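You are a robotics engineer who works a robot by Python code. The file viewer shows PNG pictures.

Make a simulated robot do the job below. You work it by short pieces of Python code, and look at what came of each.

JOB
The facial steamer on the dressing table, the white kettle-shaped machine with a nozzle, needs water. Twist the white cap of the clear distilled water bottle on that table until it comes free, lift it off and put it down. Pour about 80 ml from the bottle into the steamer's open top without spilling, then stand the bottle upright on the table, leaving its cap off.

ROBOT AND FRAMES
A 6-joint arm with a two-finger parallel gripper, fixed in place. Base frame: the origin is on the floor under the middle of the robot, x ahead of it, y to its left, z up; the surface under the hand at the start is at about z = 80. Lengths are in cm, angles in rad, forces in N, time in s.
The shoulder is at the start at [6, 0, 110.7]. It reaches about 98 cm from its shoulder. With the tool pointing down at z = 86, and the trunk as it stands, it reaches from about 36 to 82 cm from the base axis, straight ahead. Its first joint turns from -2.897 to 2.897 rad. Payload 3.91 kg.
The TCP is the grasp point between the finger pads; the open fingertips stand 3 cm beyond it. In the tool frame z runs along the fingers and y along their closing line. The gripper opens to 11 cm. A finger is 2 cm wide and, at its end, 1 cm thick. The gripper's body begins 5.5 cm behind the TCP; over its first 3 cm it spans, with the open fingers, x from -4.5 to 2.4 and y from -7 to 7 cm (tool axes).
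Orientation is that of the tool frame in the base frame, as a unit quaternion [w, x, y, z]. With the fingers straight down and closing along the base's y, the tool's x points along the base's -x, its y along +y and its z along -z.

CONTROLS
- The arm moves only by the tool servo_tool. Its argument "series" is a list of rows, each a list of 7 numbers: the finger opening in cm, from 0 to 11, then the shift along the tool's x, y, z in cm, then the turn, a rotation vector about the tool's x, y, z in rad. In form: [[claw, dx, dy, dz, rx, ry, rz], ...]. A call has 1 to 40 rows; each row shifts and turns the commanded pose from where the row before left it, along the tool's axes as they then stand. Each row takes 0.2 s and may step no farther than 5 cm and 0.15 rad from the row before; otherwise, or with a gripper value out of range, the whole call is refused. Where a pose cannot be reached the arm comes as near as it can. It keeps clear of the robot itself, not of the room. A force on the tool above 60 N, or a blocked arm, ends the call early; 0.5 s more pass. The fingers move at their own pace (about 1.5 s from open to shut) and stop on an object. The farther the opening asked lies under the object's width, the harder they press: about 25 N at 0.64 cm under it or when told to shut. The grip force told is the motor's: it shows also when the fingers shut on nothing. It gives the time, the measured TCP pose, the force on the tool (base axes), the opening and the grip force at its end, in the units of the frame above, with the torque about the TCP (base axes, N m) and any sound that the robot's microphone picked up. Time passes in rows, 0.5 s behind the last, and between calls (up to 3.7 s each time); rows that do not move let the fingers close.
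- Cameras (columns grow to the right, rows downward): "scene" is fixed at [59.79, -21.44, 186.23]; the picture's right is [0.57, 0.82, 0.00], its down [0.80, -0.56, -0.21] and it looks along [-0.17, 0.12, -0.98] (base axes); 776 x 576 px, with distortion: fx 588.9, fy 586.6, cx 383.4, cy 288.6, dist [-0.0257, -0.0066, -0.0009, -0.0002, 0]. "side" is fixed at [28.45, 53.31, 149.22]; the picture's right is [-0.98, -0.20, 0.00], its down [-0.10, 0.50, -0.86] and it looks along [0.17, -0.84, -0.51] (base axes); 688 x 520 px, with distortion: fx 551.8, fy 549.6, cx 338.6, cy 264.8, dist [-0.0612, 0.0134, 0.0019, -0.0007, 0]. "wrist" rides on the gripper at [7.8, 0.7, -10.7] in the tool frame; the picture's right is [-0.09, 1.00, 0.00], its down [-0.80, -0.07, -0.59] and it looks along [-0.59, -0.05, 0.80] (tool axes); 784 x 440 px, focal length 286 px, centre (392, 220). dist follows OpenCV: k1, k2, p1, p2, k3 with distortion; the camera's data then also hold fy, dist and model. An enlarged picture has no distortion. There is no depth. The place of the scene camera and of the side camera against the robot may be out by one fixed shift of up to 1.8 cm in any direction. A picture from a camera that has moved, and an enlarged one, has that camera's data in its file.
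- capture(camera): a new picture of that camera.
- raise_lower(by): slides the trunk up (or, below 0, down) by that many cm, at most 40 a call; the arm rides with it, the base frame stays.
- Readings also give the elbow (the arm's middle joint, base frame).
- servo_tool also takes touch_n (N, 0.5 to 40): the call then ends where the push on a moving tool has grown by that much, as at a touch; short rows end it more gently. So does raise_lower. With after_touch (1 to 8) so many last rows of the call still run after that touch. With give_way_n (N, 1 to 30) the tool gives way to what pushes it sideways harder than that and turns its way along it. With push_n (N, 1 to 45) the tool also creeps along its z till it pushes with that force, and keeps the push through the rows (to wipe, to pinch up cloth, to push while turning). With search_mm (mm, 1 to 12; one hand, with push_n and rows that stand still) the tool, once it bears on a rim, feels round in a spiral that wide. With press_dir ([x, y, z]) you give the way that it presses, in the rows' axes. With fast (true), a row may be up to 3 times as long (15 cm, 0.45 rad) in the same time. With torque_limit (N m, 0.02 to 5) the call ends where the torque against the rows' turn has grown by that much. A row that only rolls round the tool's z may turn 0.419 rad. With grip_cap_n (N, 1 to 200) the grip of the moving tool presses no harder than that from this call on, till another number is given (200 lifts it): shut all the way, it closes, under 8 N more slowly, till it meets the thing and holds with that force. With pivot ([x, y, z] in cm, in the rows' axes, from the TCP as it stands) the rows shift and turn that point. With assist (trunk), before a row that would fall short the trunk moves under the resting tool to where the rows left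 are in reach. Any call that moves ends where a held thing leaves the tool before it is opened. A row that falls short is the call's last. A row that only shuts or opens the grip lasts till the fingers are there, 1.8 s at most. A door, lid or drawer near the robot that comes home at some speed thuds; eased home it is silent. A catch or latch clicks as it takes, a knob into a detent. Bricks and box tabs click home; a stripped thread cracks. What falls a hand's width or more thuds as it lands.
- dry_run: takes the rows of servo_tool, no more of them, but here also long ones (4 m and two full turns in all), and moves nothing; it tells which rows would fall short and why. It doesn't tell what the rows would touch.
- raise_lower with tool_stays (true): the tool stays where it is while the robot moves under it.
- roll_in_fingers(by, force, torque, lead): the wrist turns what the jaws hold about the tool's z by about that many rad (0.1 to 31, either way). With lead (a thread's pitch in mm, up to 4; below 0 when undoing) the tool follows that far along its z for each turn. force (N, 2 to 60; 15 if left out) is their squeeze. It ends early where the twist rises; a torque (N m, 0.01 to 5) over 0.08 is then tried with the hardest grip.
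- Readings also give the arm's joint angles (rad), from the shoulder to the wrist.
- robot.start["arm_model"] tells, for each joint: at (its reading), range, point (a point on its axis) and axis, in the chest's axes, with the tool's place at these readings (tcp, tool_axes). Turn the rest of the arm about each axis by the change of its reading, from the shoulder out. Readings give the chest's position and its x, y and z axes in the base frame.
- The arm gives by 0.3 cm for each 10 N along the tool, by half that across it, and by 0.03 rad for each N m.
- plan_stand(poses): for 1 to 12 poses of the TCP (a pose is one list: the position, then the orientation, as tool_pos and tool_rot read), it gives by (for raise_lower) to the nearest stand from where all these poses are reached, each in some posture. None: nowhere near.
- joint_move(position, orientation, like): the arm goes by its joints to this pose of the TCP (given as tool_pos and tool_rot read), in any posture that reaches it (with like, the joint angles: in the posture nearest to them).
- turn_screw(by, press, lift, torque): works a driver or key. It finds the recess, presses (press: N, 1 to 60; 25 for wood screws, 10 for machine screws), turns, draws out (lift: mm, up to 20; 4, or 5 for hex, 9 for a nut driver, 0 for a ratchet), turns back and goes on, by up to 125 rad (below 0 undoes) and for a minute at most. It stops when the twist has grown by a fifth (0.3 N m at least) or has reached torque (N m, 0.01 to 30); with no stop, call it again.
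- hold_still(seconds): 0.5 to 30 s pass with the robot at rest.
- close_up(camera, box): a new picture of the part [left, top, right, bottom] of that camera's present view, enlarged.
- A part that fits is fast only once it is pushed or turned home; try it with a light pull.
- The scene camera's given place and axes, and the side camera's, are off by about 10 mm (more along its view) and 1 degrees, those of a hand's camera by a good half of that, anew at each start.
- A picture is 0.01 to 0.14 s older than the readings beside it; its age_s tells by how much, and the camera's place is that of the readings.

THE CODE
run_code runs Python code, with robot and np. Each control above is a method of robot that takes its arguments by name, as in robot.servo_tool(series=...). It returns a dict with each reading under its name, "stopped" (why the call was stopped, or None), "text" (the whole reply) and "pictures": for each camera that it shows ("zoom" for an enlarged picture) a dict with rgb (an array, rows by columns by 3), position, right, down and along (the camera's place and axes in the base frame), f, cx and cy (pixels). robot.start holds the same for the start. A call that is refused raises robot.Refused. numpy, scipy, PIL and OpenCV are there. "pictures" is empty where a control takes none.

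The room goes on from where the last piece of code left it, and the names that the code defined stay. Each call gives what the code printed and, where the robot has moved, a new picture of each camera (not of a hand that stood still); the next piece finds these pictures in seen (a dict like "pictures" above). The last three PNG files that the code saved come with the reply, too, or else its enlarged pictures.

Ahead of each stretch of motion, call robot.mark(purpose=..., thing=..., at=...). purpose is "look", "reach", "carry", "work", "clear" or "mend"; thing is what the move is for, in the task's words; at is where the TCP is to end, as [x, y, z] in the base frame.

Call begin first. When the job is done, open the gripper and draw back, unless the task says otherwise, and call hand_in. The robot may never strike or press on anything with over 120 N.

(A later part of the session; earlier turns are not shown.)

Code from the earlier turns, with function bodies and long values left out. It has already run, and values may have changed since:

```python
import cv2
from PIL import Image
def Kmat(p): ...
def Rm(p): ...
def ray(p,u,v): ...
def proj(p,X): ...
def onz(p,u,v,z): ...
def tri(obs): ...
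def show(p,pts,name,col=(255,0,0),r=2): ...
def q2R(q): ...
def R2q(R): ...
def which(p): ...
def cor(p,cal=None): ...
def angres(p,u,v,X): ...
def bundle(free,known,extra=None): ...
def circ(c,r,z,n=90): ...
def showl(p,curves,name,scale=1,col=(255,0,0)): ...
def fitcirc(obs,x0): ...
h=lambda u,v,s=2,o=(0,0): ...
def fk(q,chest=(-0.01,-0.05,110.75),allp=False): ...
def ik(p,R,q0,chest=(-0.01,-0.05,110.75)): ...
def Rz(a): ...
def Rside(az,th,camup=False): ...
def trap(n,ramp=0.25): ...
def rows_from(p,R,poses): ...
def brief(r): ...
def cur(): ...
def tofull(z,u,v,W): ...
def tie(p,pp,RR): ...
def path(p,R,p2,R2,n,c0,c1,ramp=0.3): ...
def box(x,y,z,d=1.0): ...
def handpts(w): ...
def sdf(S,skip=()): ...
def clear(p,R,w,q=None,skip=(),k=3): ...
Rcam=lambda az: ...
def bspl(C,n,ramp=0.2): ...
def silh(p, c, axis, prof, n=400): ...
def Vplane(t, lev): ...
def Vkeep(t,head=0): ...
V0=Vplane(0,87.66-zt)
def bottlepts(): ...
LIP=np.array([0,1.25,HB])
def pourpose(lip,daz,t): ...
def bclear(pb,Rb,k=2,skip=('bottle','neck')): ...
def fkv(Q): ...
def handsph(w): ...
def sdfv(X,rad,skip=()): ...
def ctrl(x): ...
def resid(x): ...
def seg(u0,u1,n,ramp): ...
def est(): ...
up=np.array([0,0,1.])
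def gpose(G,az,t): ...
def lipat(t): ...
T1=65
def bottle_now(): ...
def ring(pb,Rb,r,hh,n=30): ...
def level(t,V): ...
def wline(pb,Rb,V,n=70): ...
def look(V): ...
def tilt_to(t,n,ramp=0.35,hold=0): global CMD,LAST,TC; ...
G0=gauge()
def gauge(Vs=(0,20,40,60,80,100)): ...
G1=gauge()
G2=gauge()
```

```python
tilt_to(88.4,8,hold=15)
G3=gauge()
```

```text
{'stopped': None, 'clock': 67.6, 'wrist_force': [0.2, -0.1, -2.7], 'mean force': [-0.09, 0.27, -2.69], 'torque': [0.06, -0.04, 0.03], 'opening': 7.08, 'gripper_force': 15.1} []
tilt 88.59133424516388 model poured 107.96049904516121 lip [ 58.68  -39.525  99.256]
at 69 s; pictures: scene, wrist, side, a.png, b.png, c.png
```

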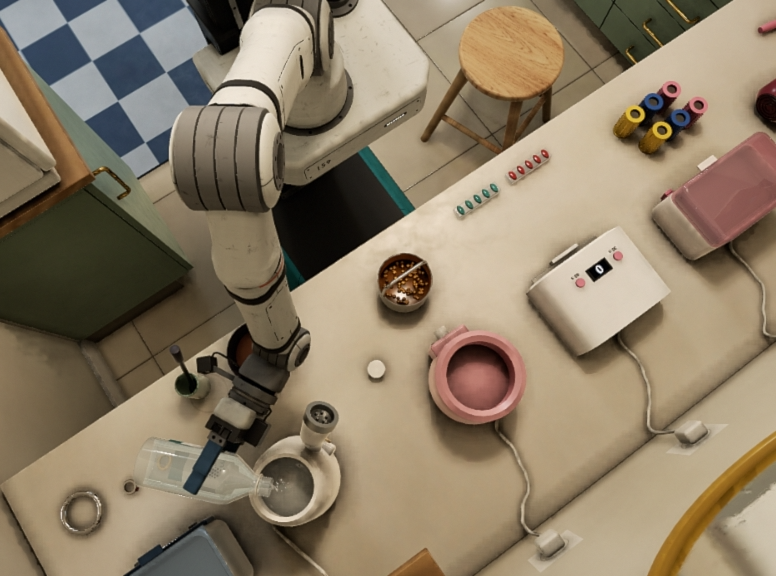

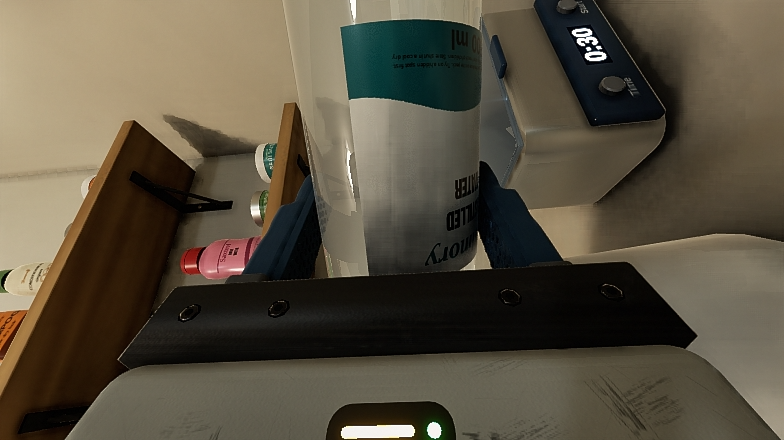

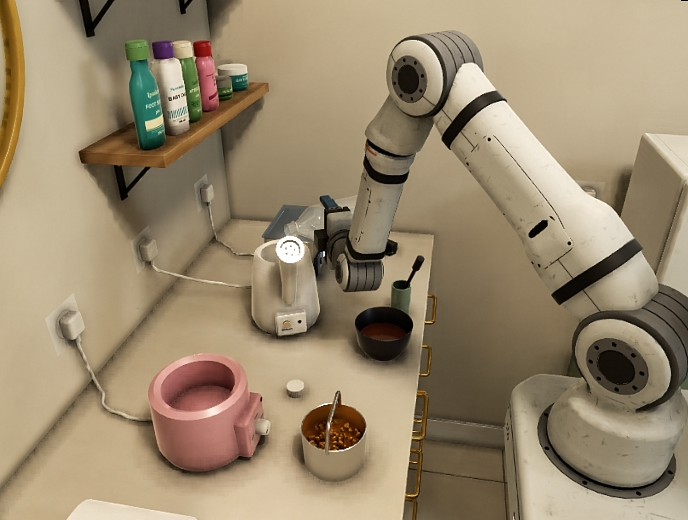

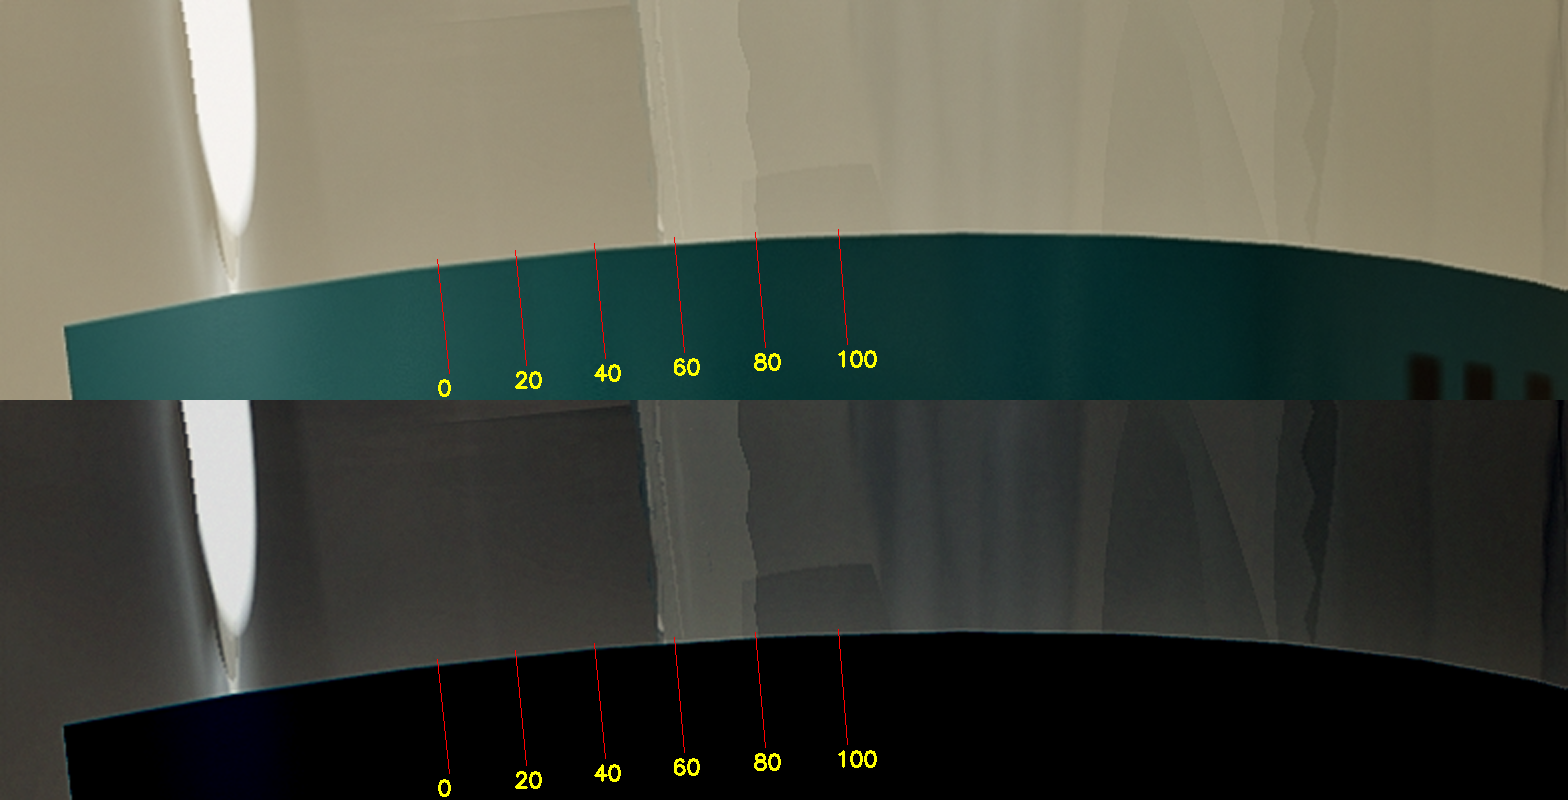

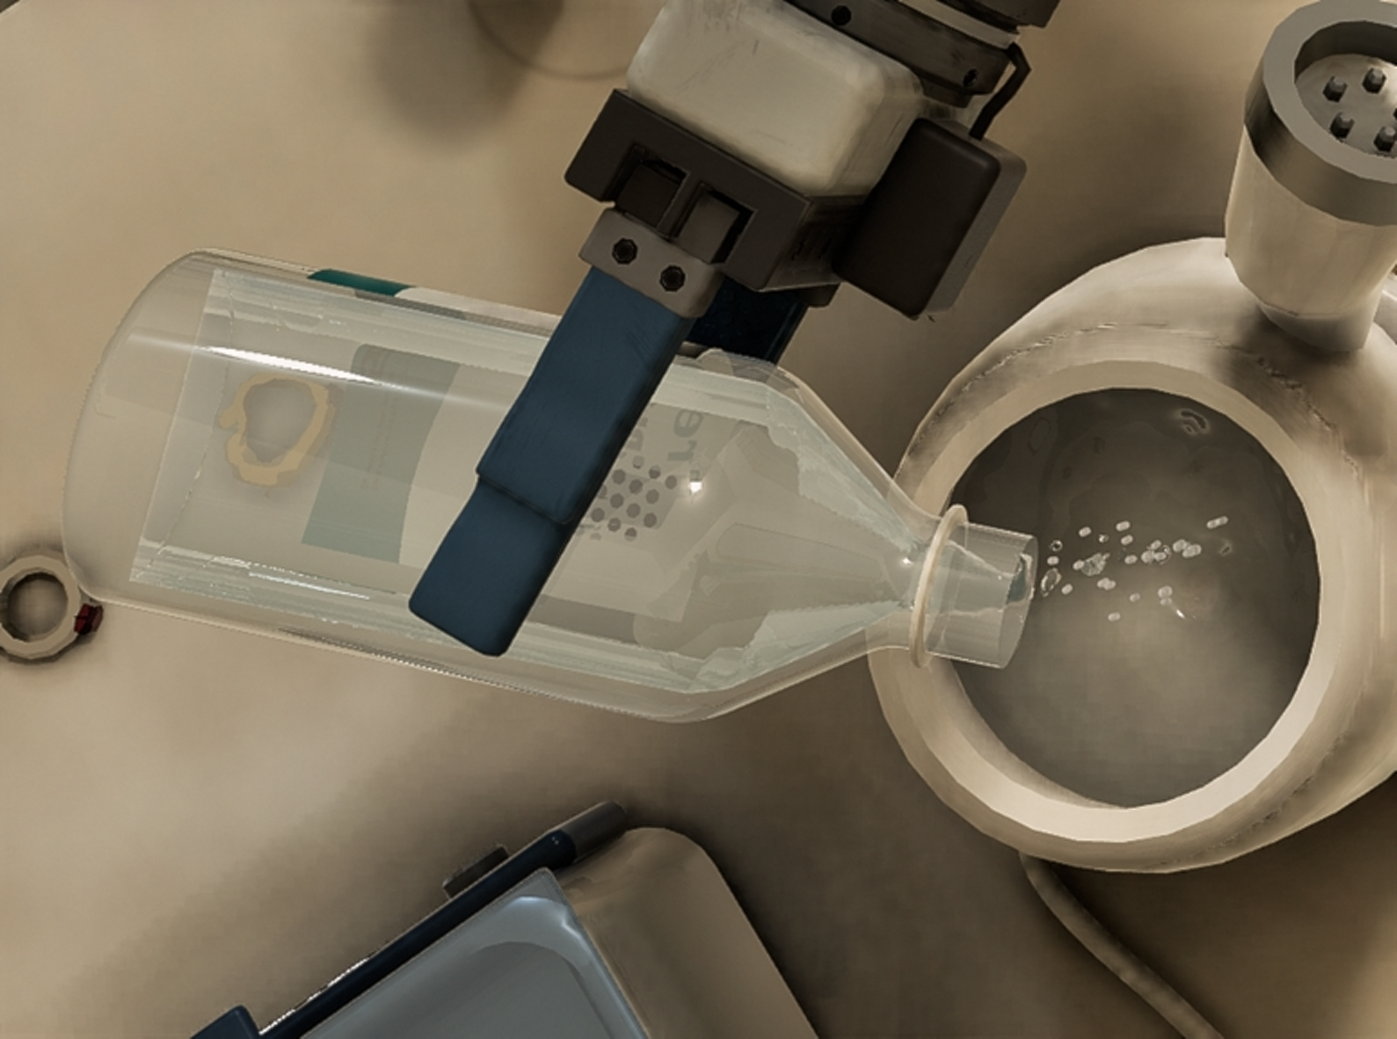

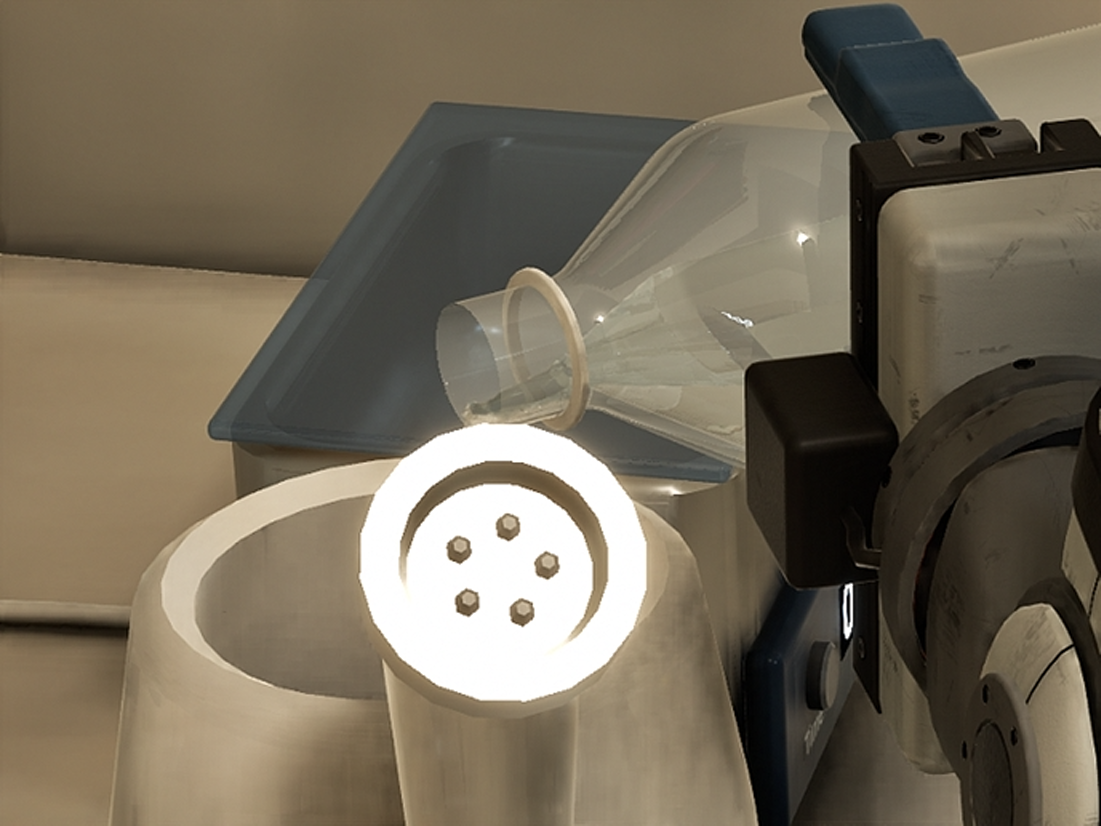

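```python
G4=gauge()
```

```text
tilt 88.59133424516388 model poured 107.96049904516121 lip [ 58.68  -39.525  99.256]
at 75 s; pictures: a.png, b.png, c.png
```

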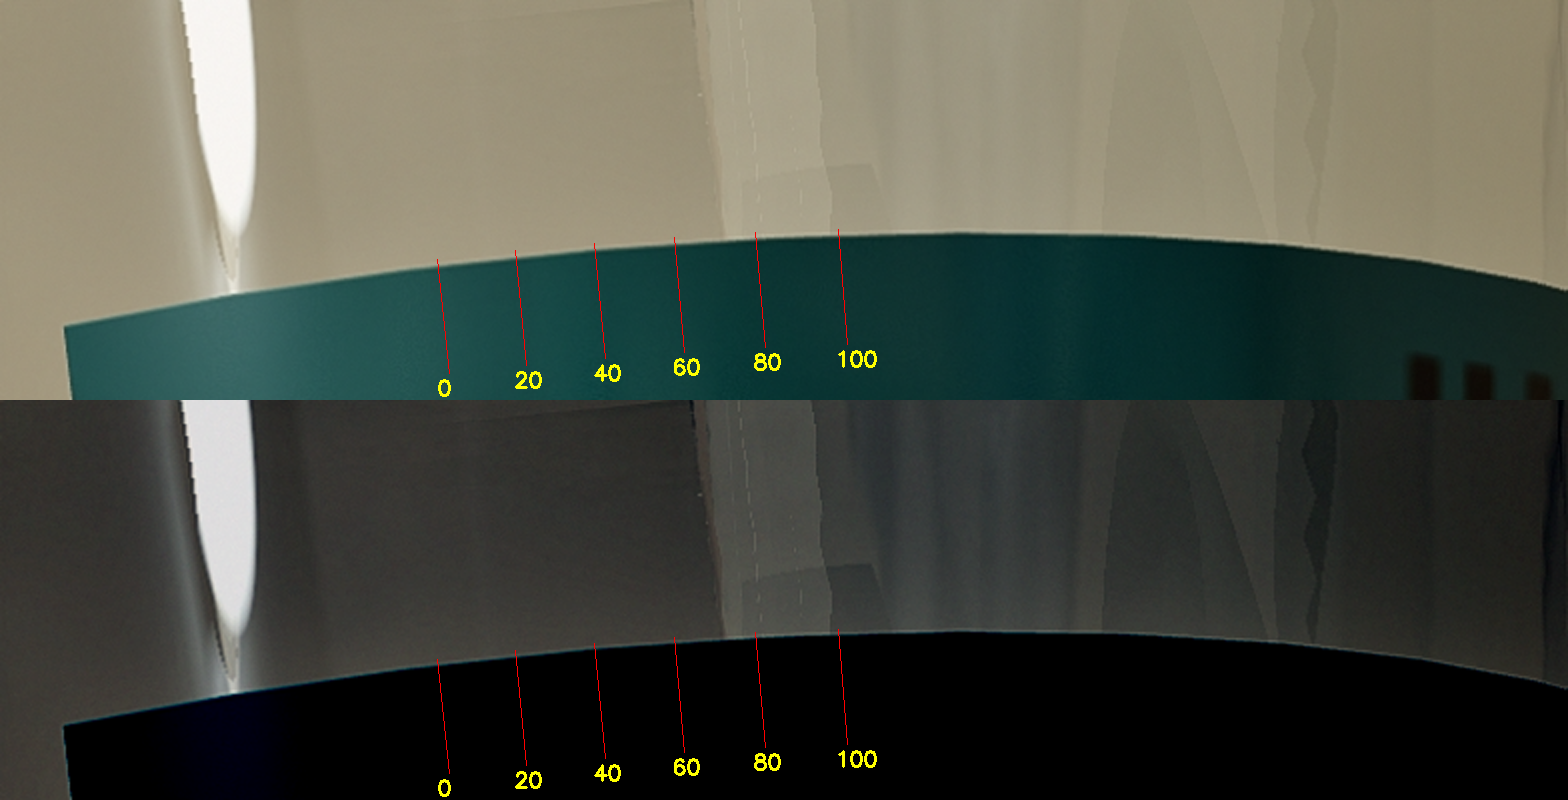

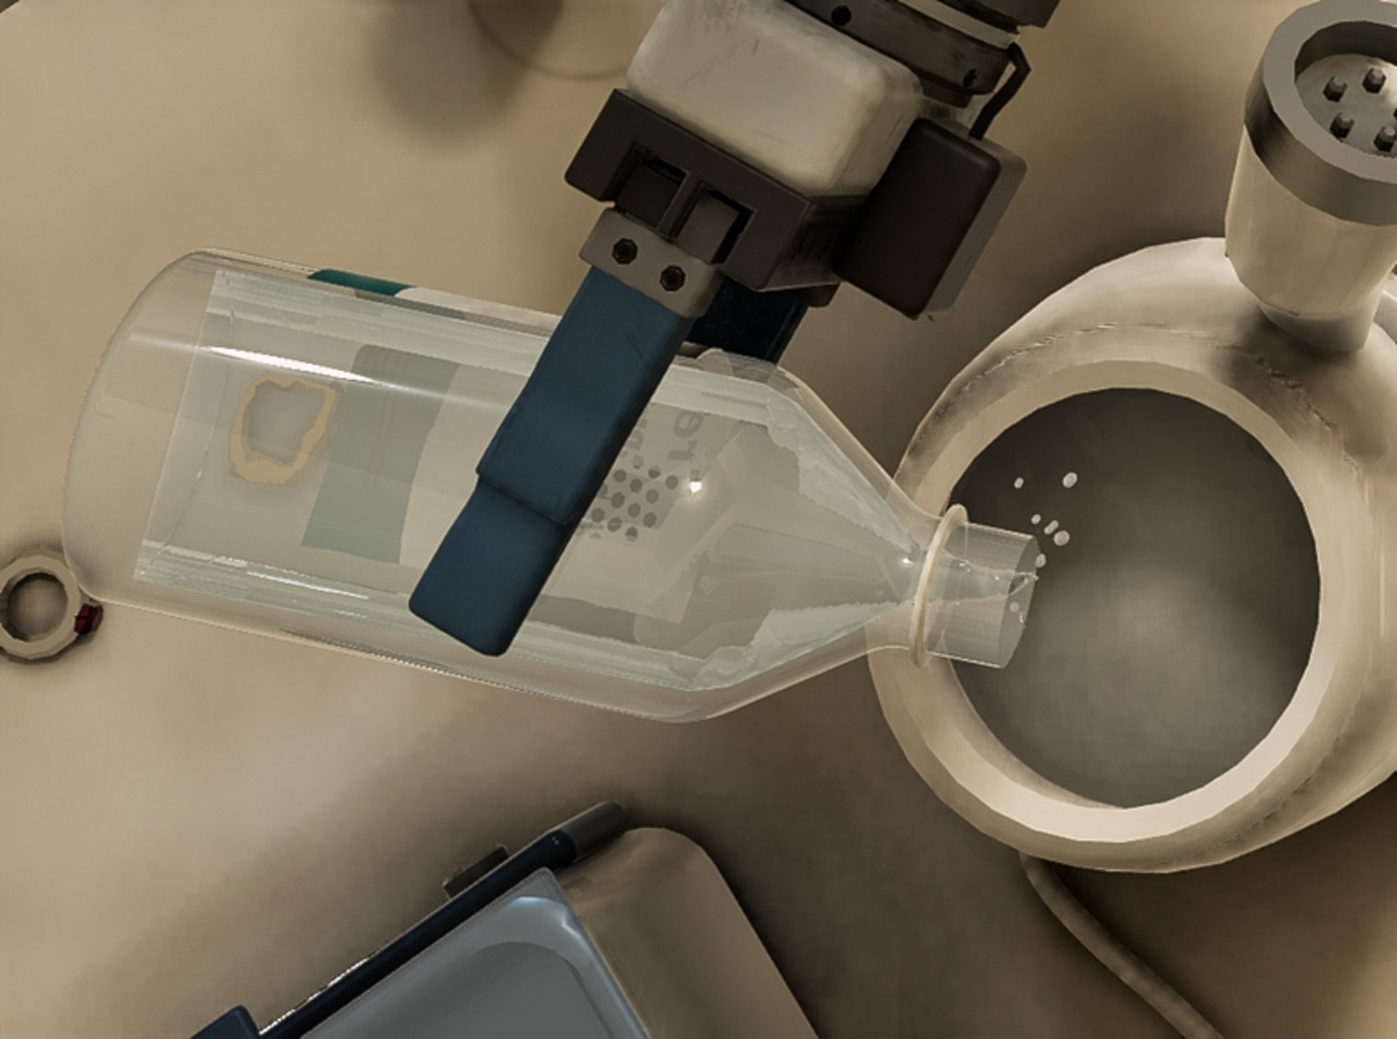

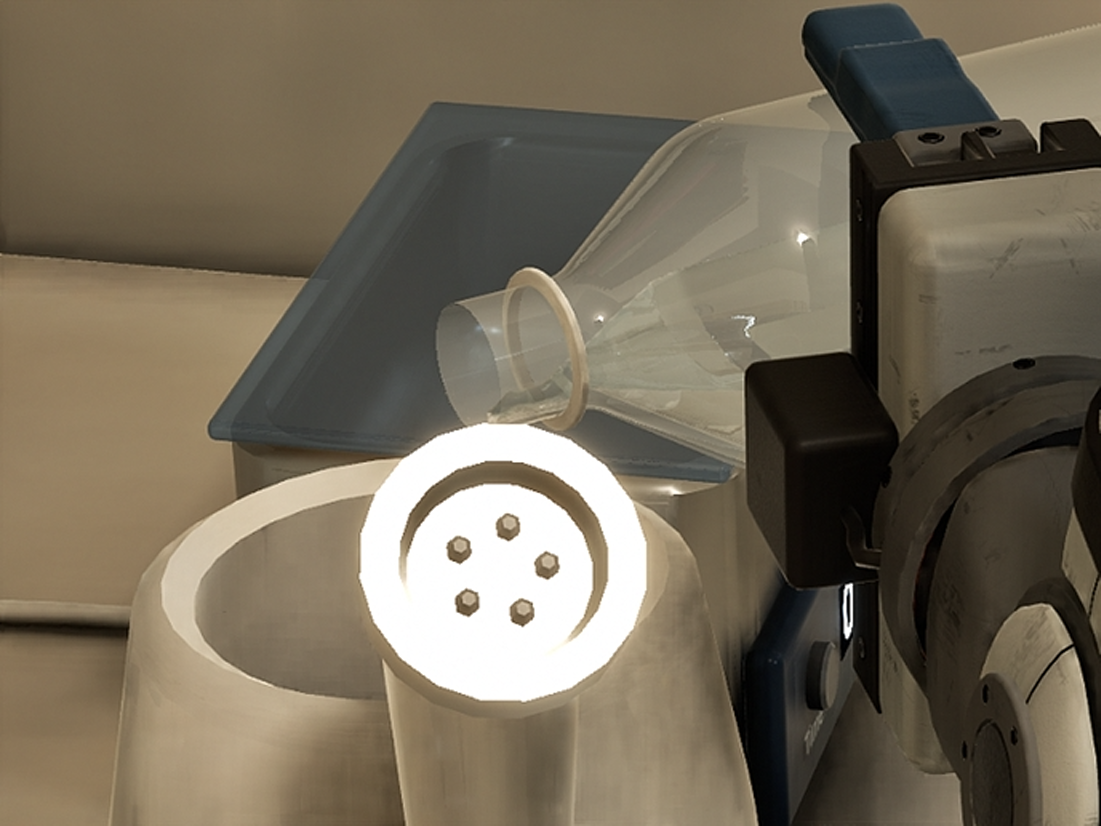

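```python
G5=gauge()
from scipy.ndimage import map_coordinates, gaussian_filter1d
def scenegauge(G):
    zw,zc,zs,pb,Rb=G; a=Rb[:,2]; t=np.arccos(a[2]); e1=(up-a[2]*a)/np.sin(t); e2=np.cross(a,e1)
    g=zc['rgb'][...,2].astype(float); ss=np.arange(-2.2,4.6,0.02)
    def samp(X): uv=proj(cor(zc),X); return map_coordinates(g,[uv[:,1],uv[:,0]],order=1).mean()
    ww=np.linspace(-2.6,2.6,60)[:,None]
    pr=np.array([samp(pb+0.15*a+s*e1+ww*e2) for s in ss]); d=-gaussian_filter1d(pr,3,order=1)
    m=ss<2.3; sw=ss[m][np.argmax(d[m])]
    an=np.linspace(-.5,.5,40)[:,None]; oo=np.arange(-1,1,.02)
    pr2=np.array([samp(pb+0.43*a+o*e1+3.58*(np.cos(an)*e1+np.sin(an)*e2)) for o in oo]); o=oo[np.argmax(np.abs(gaussian_filter1d(pr2,3,order=1)))]
    return t,sw,o
res=[scenegauge(G) for G in(G0,G1,G2,G3,G4,G5)]
t,sw,o=res[0]; s0=(level(t,V0)-.15*np.cos(t))/np.sin(t); off=s0-(sw-o); off2=s0-sw
for t,sw,o in res: print(round(np.degrees(t),2),round(sw,2),round(o,2),'poured',round(V0-Vplane(t,(sw-o+off)*np.sin(t)+.15*np.cos(t))),round(V0-Vplane(t,(sw+off2)*np.sin(t)+.15*np.cos(t))))
zw,zc,zs,pb,Rb=G5; a=Rb[:,2]; t=np.arccos(a[2]); print('cam height over base',cor(zw)['position'][2]-pb[2],[(dV,round(level(t,V0-dV),2)) for dV in(60,70,80,90)])
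for dV in(60,70,80,90):
    w=proj(cor(zw),wline(pb,Rb,V0-dV,800))*2; w=w[np.abs(w[:,1]-235)<8]; print(dV,w[:,0].round())
```

```text
tilt 88.59133424516388 model poured 107.96049904516121 lip [ 58.68  -39.525  99.256]
81.24 -0.14 -0.38 poured 0 0
85.5 -1.06 -0.5 poured 23 35
85.5 -1.12 -0.5 poured 29 42
88.59 -1.84 -0.2 poured 92 73
88.59 -2.0 -0.2 poured 108 90
88.59 -2.0 -0.2 poured 108 90
cam height over base -0.3215869459245937 [(60, -0.26), (70, -0.35), (80, -0.44), (90, -0.54)]
60 [686. 686. 687. 674.]
70 [709. 710. 715.]
80 [733. 733. 734. 755. 756.]
90 [757. 758. 797. 797.]
at 77 s; pictures: a.png, b.png, c.png
```

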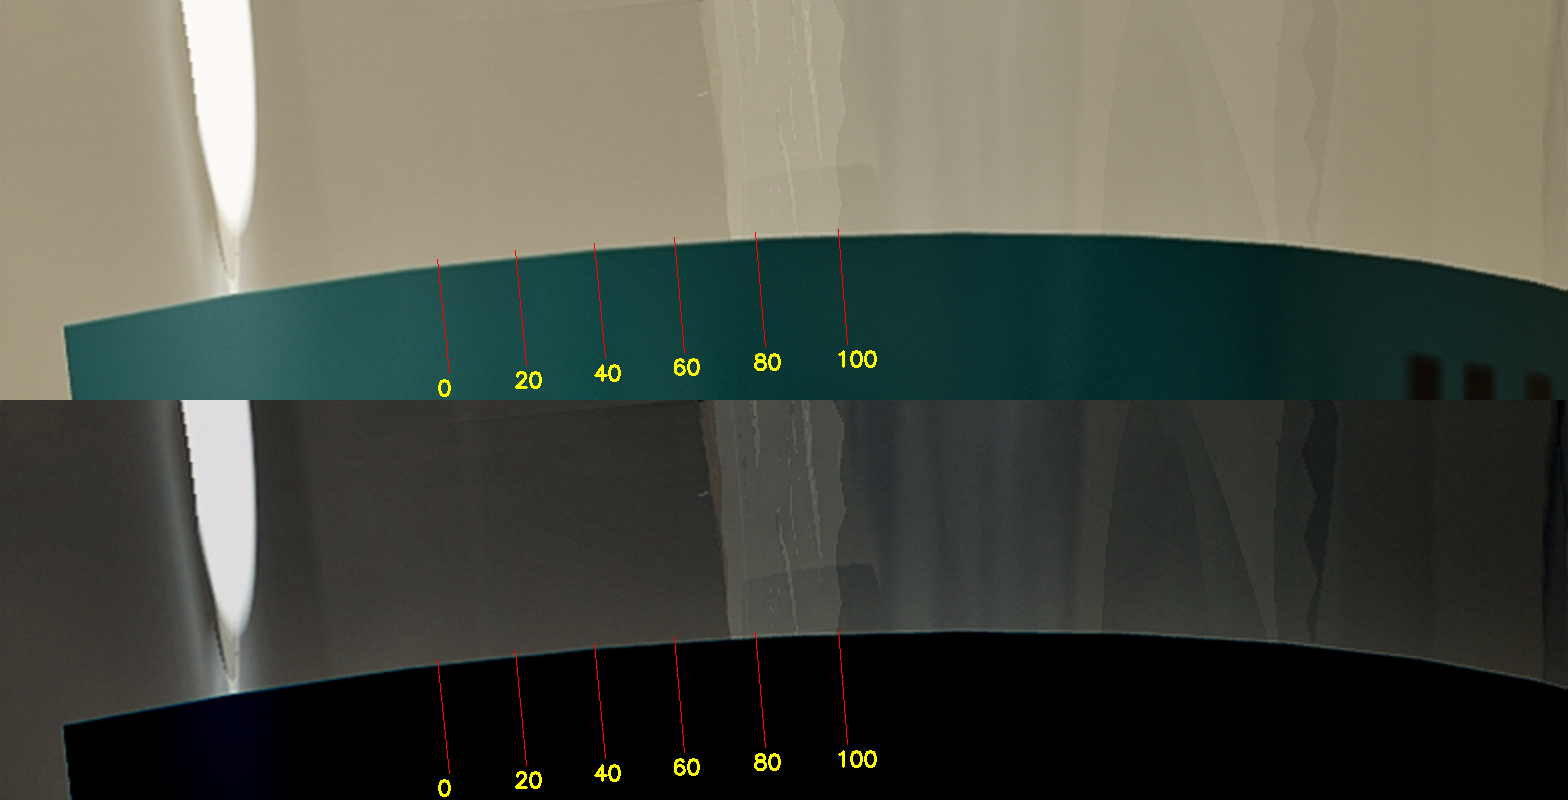

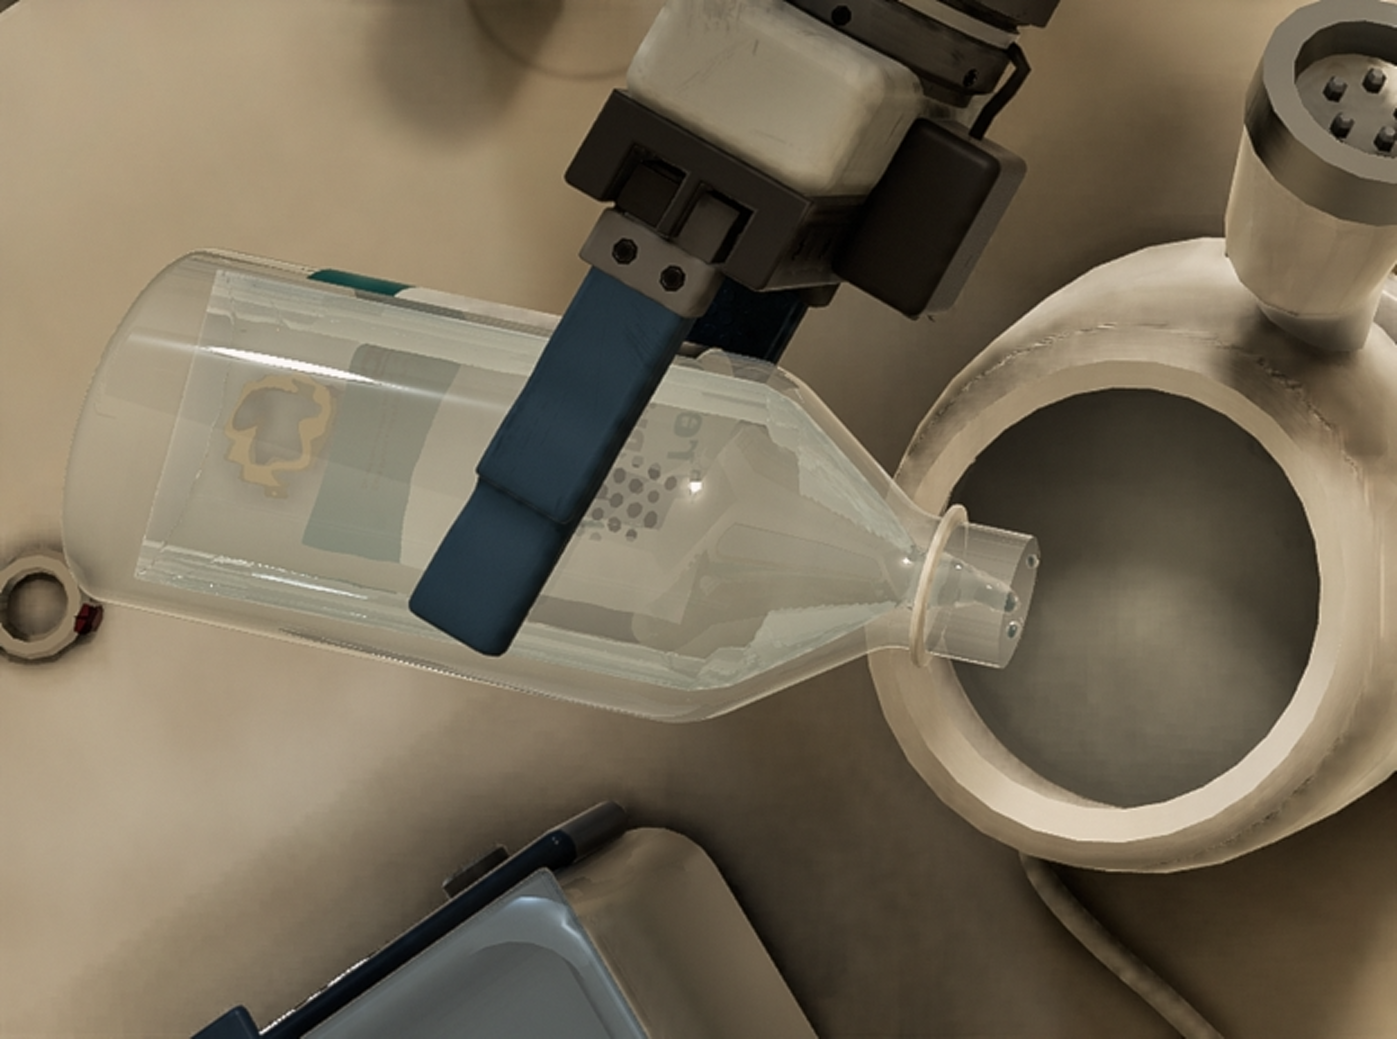

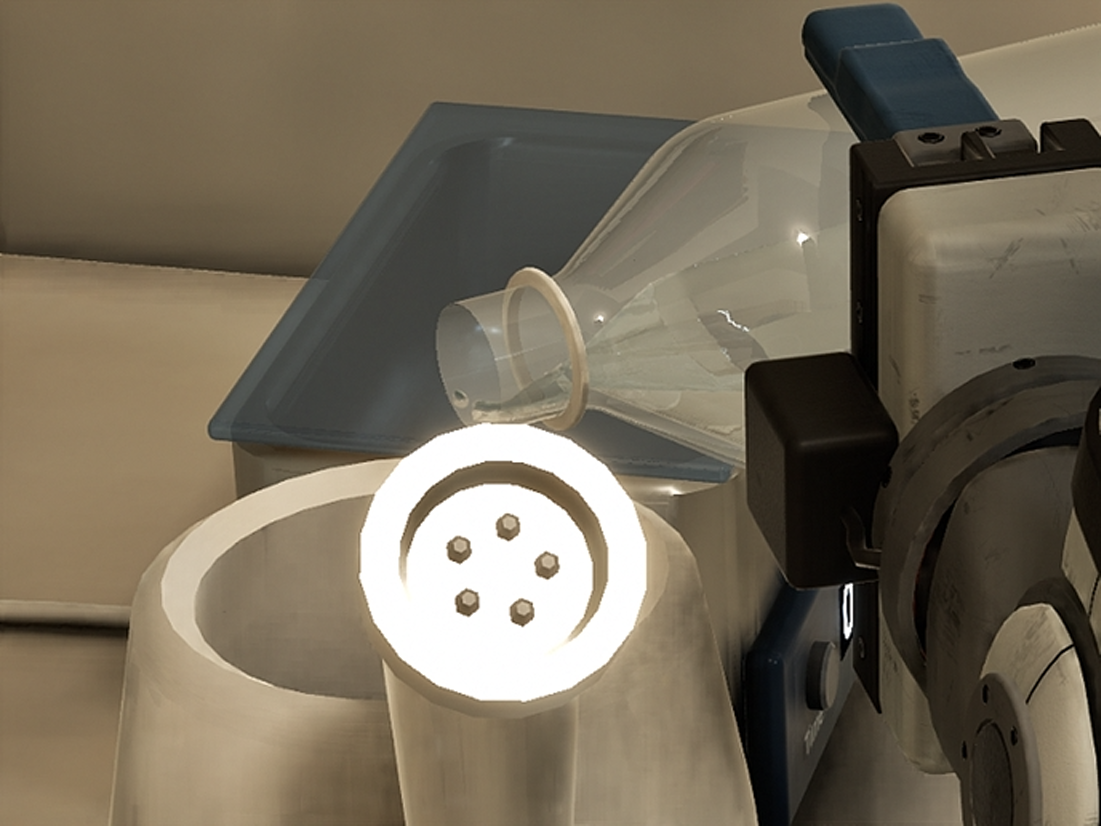

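```python
tilt_to(T1,11)
G6=gauge(Vs=(40,60,80,100))
L2=look(V0-80)
```

```text
{'stopped': None, 'clock': 79.5, 'wrist_force': [-0.9, 0.0, -1.4], 'mean force': None, 'torque': [0.07, -0.07, 0.0], 'opening': 7.08, 'gripper_force': 14.8} []
tilt 65.45856804560529 model poured -222.90264650843835 lip [ 57.737 -40.45  102.867]
tilt 65.45856804560529 lip [ 57.737 -40.45  102.867] tcp [ 50.883 -45.916 100.229] cmd [ 50.867 -45.773 100.195]
at 80 s; pictures: scene, wrist, side, a.png, b.png, c.png
```

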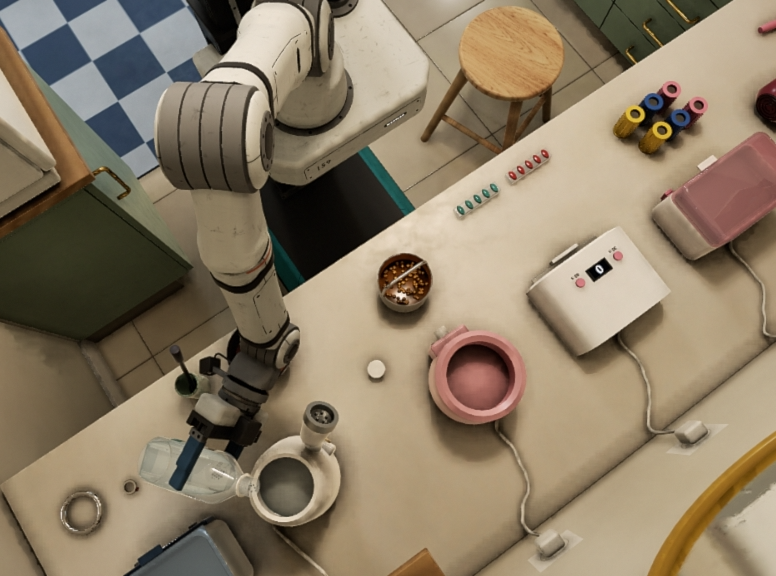

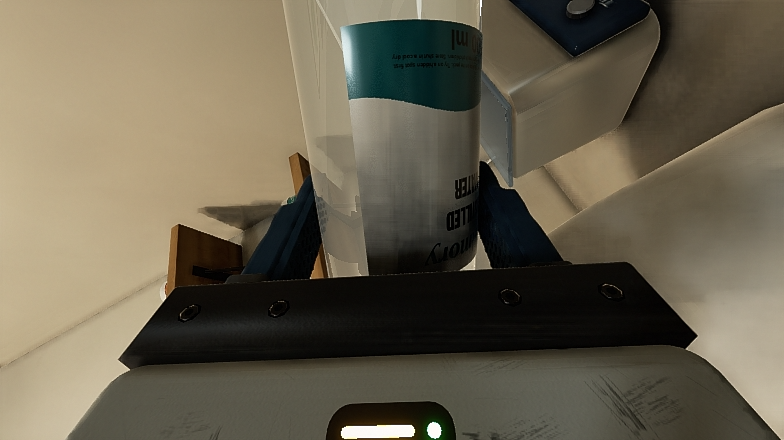

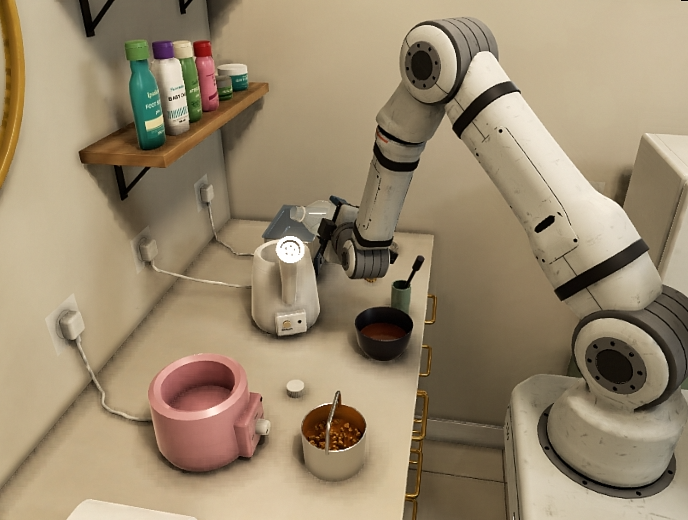

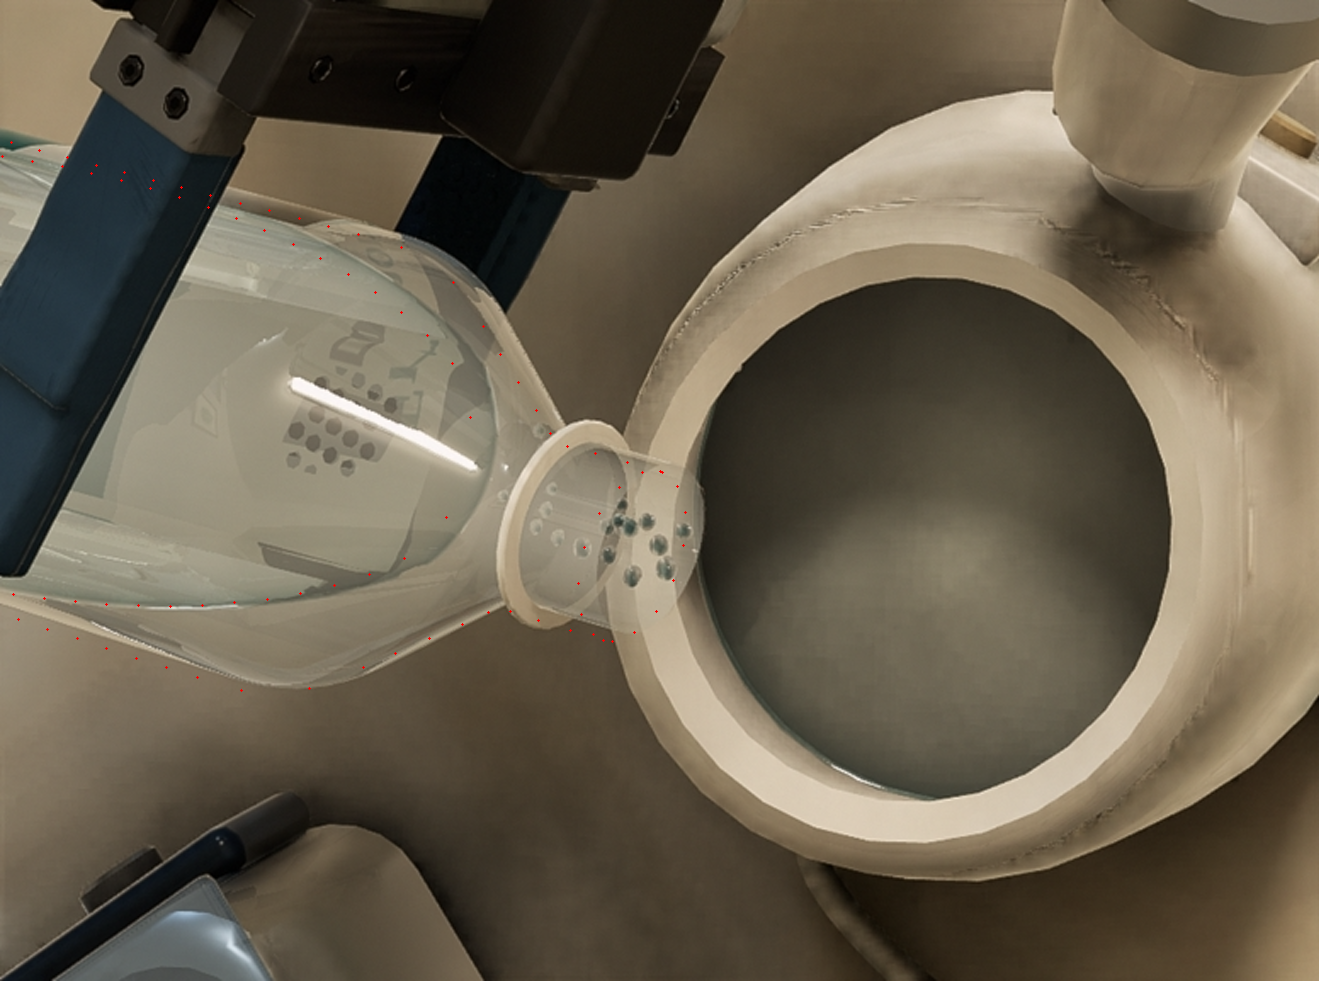

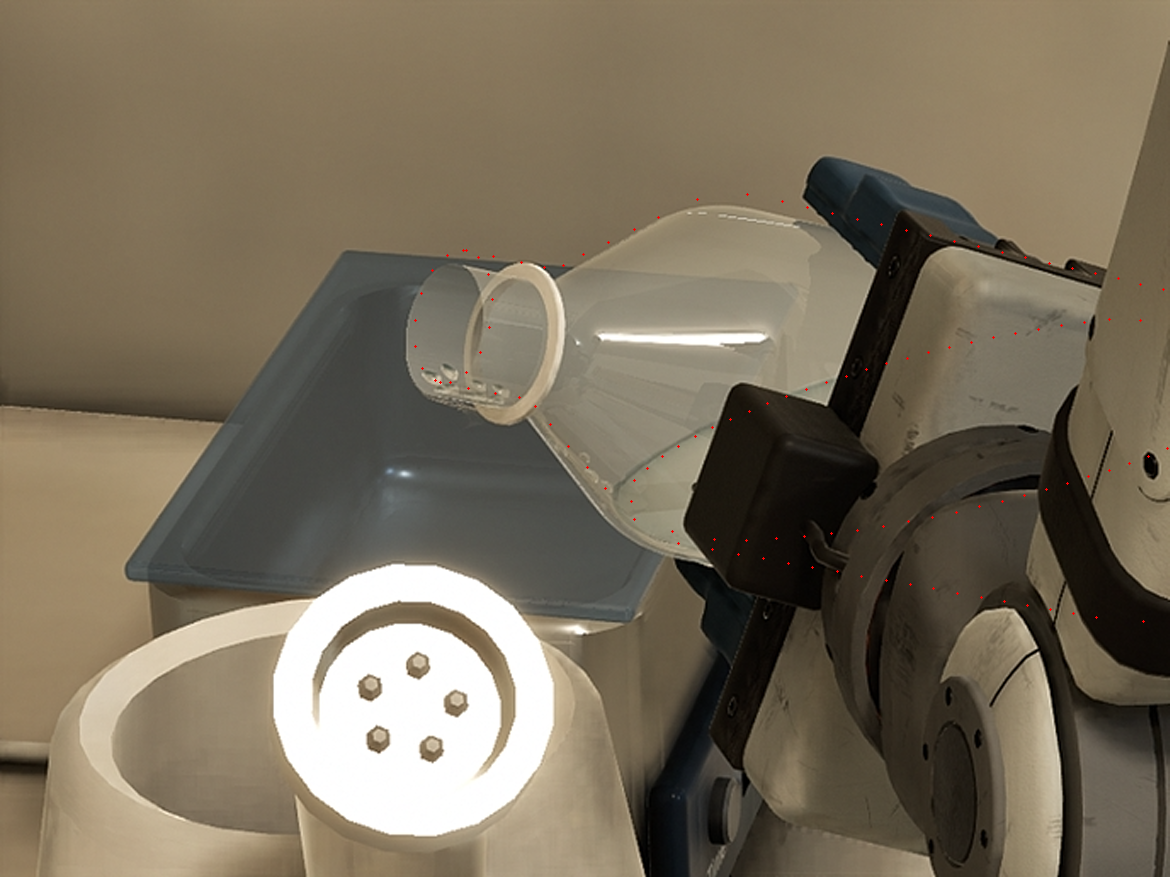

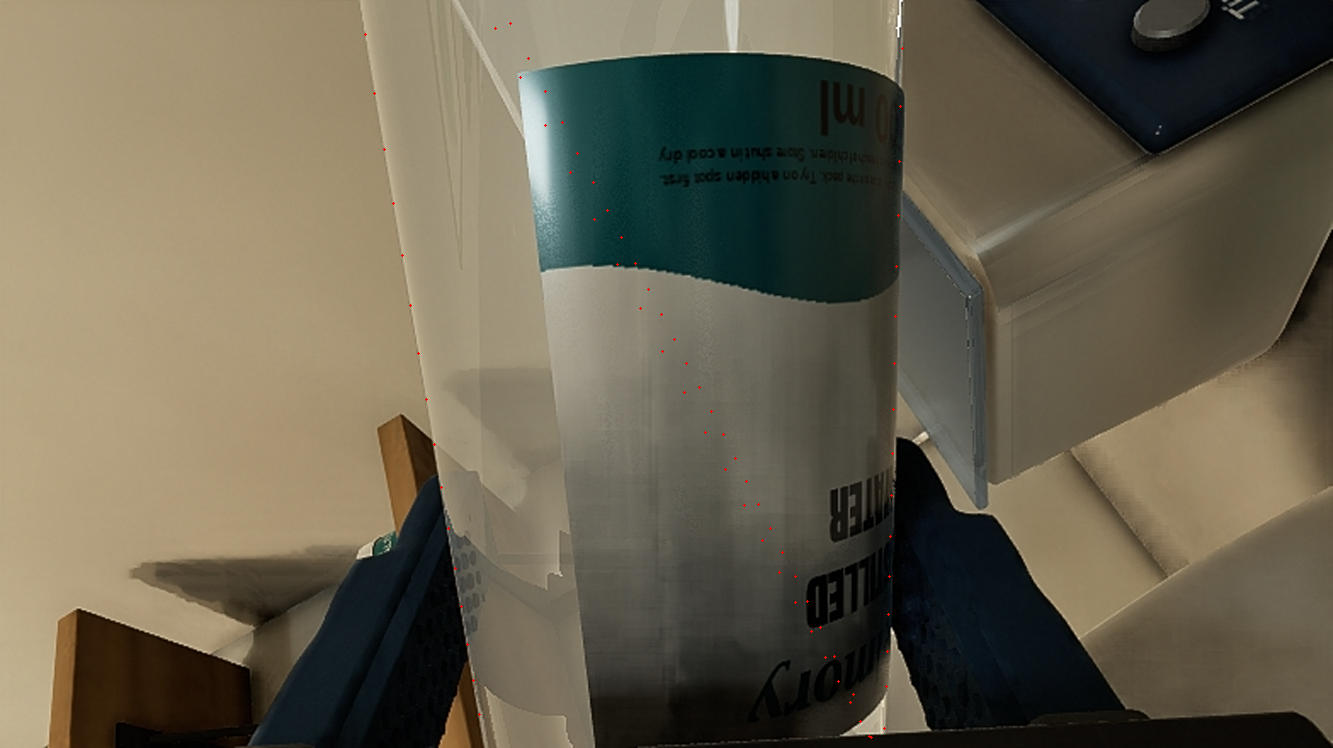

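```python
L3=look(V0-80)
```

```text
tilt 65.45856804560529 lip [ 57.737 -40.45  102.867] tcp [ 50.883 -45.916 100.229] cmd [ 50.867 -45.773 100.195]
at 80 s; pictures: a.png, b.png, c.png
```

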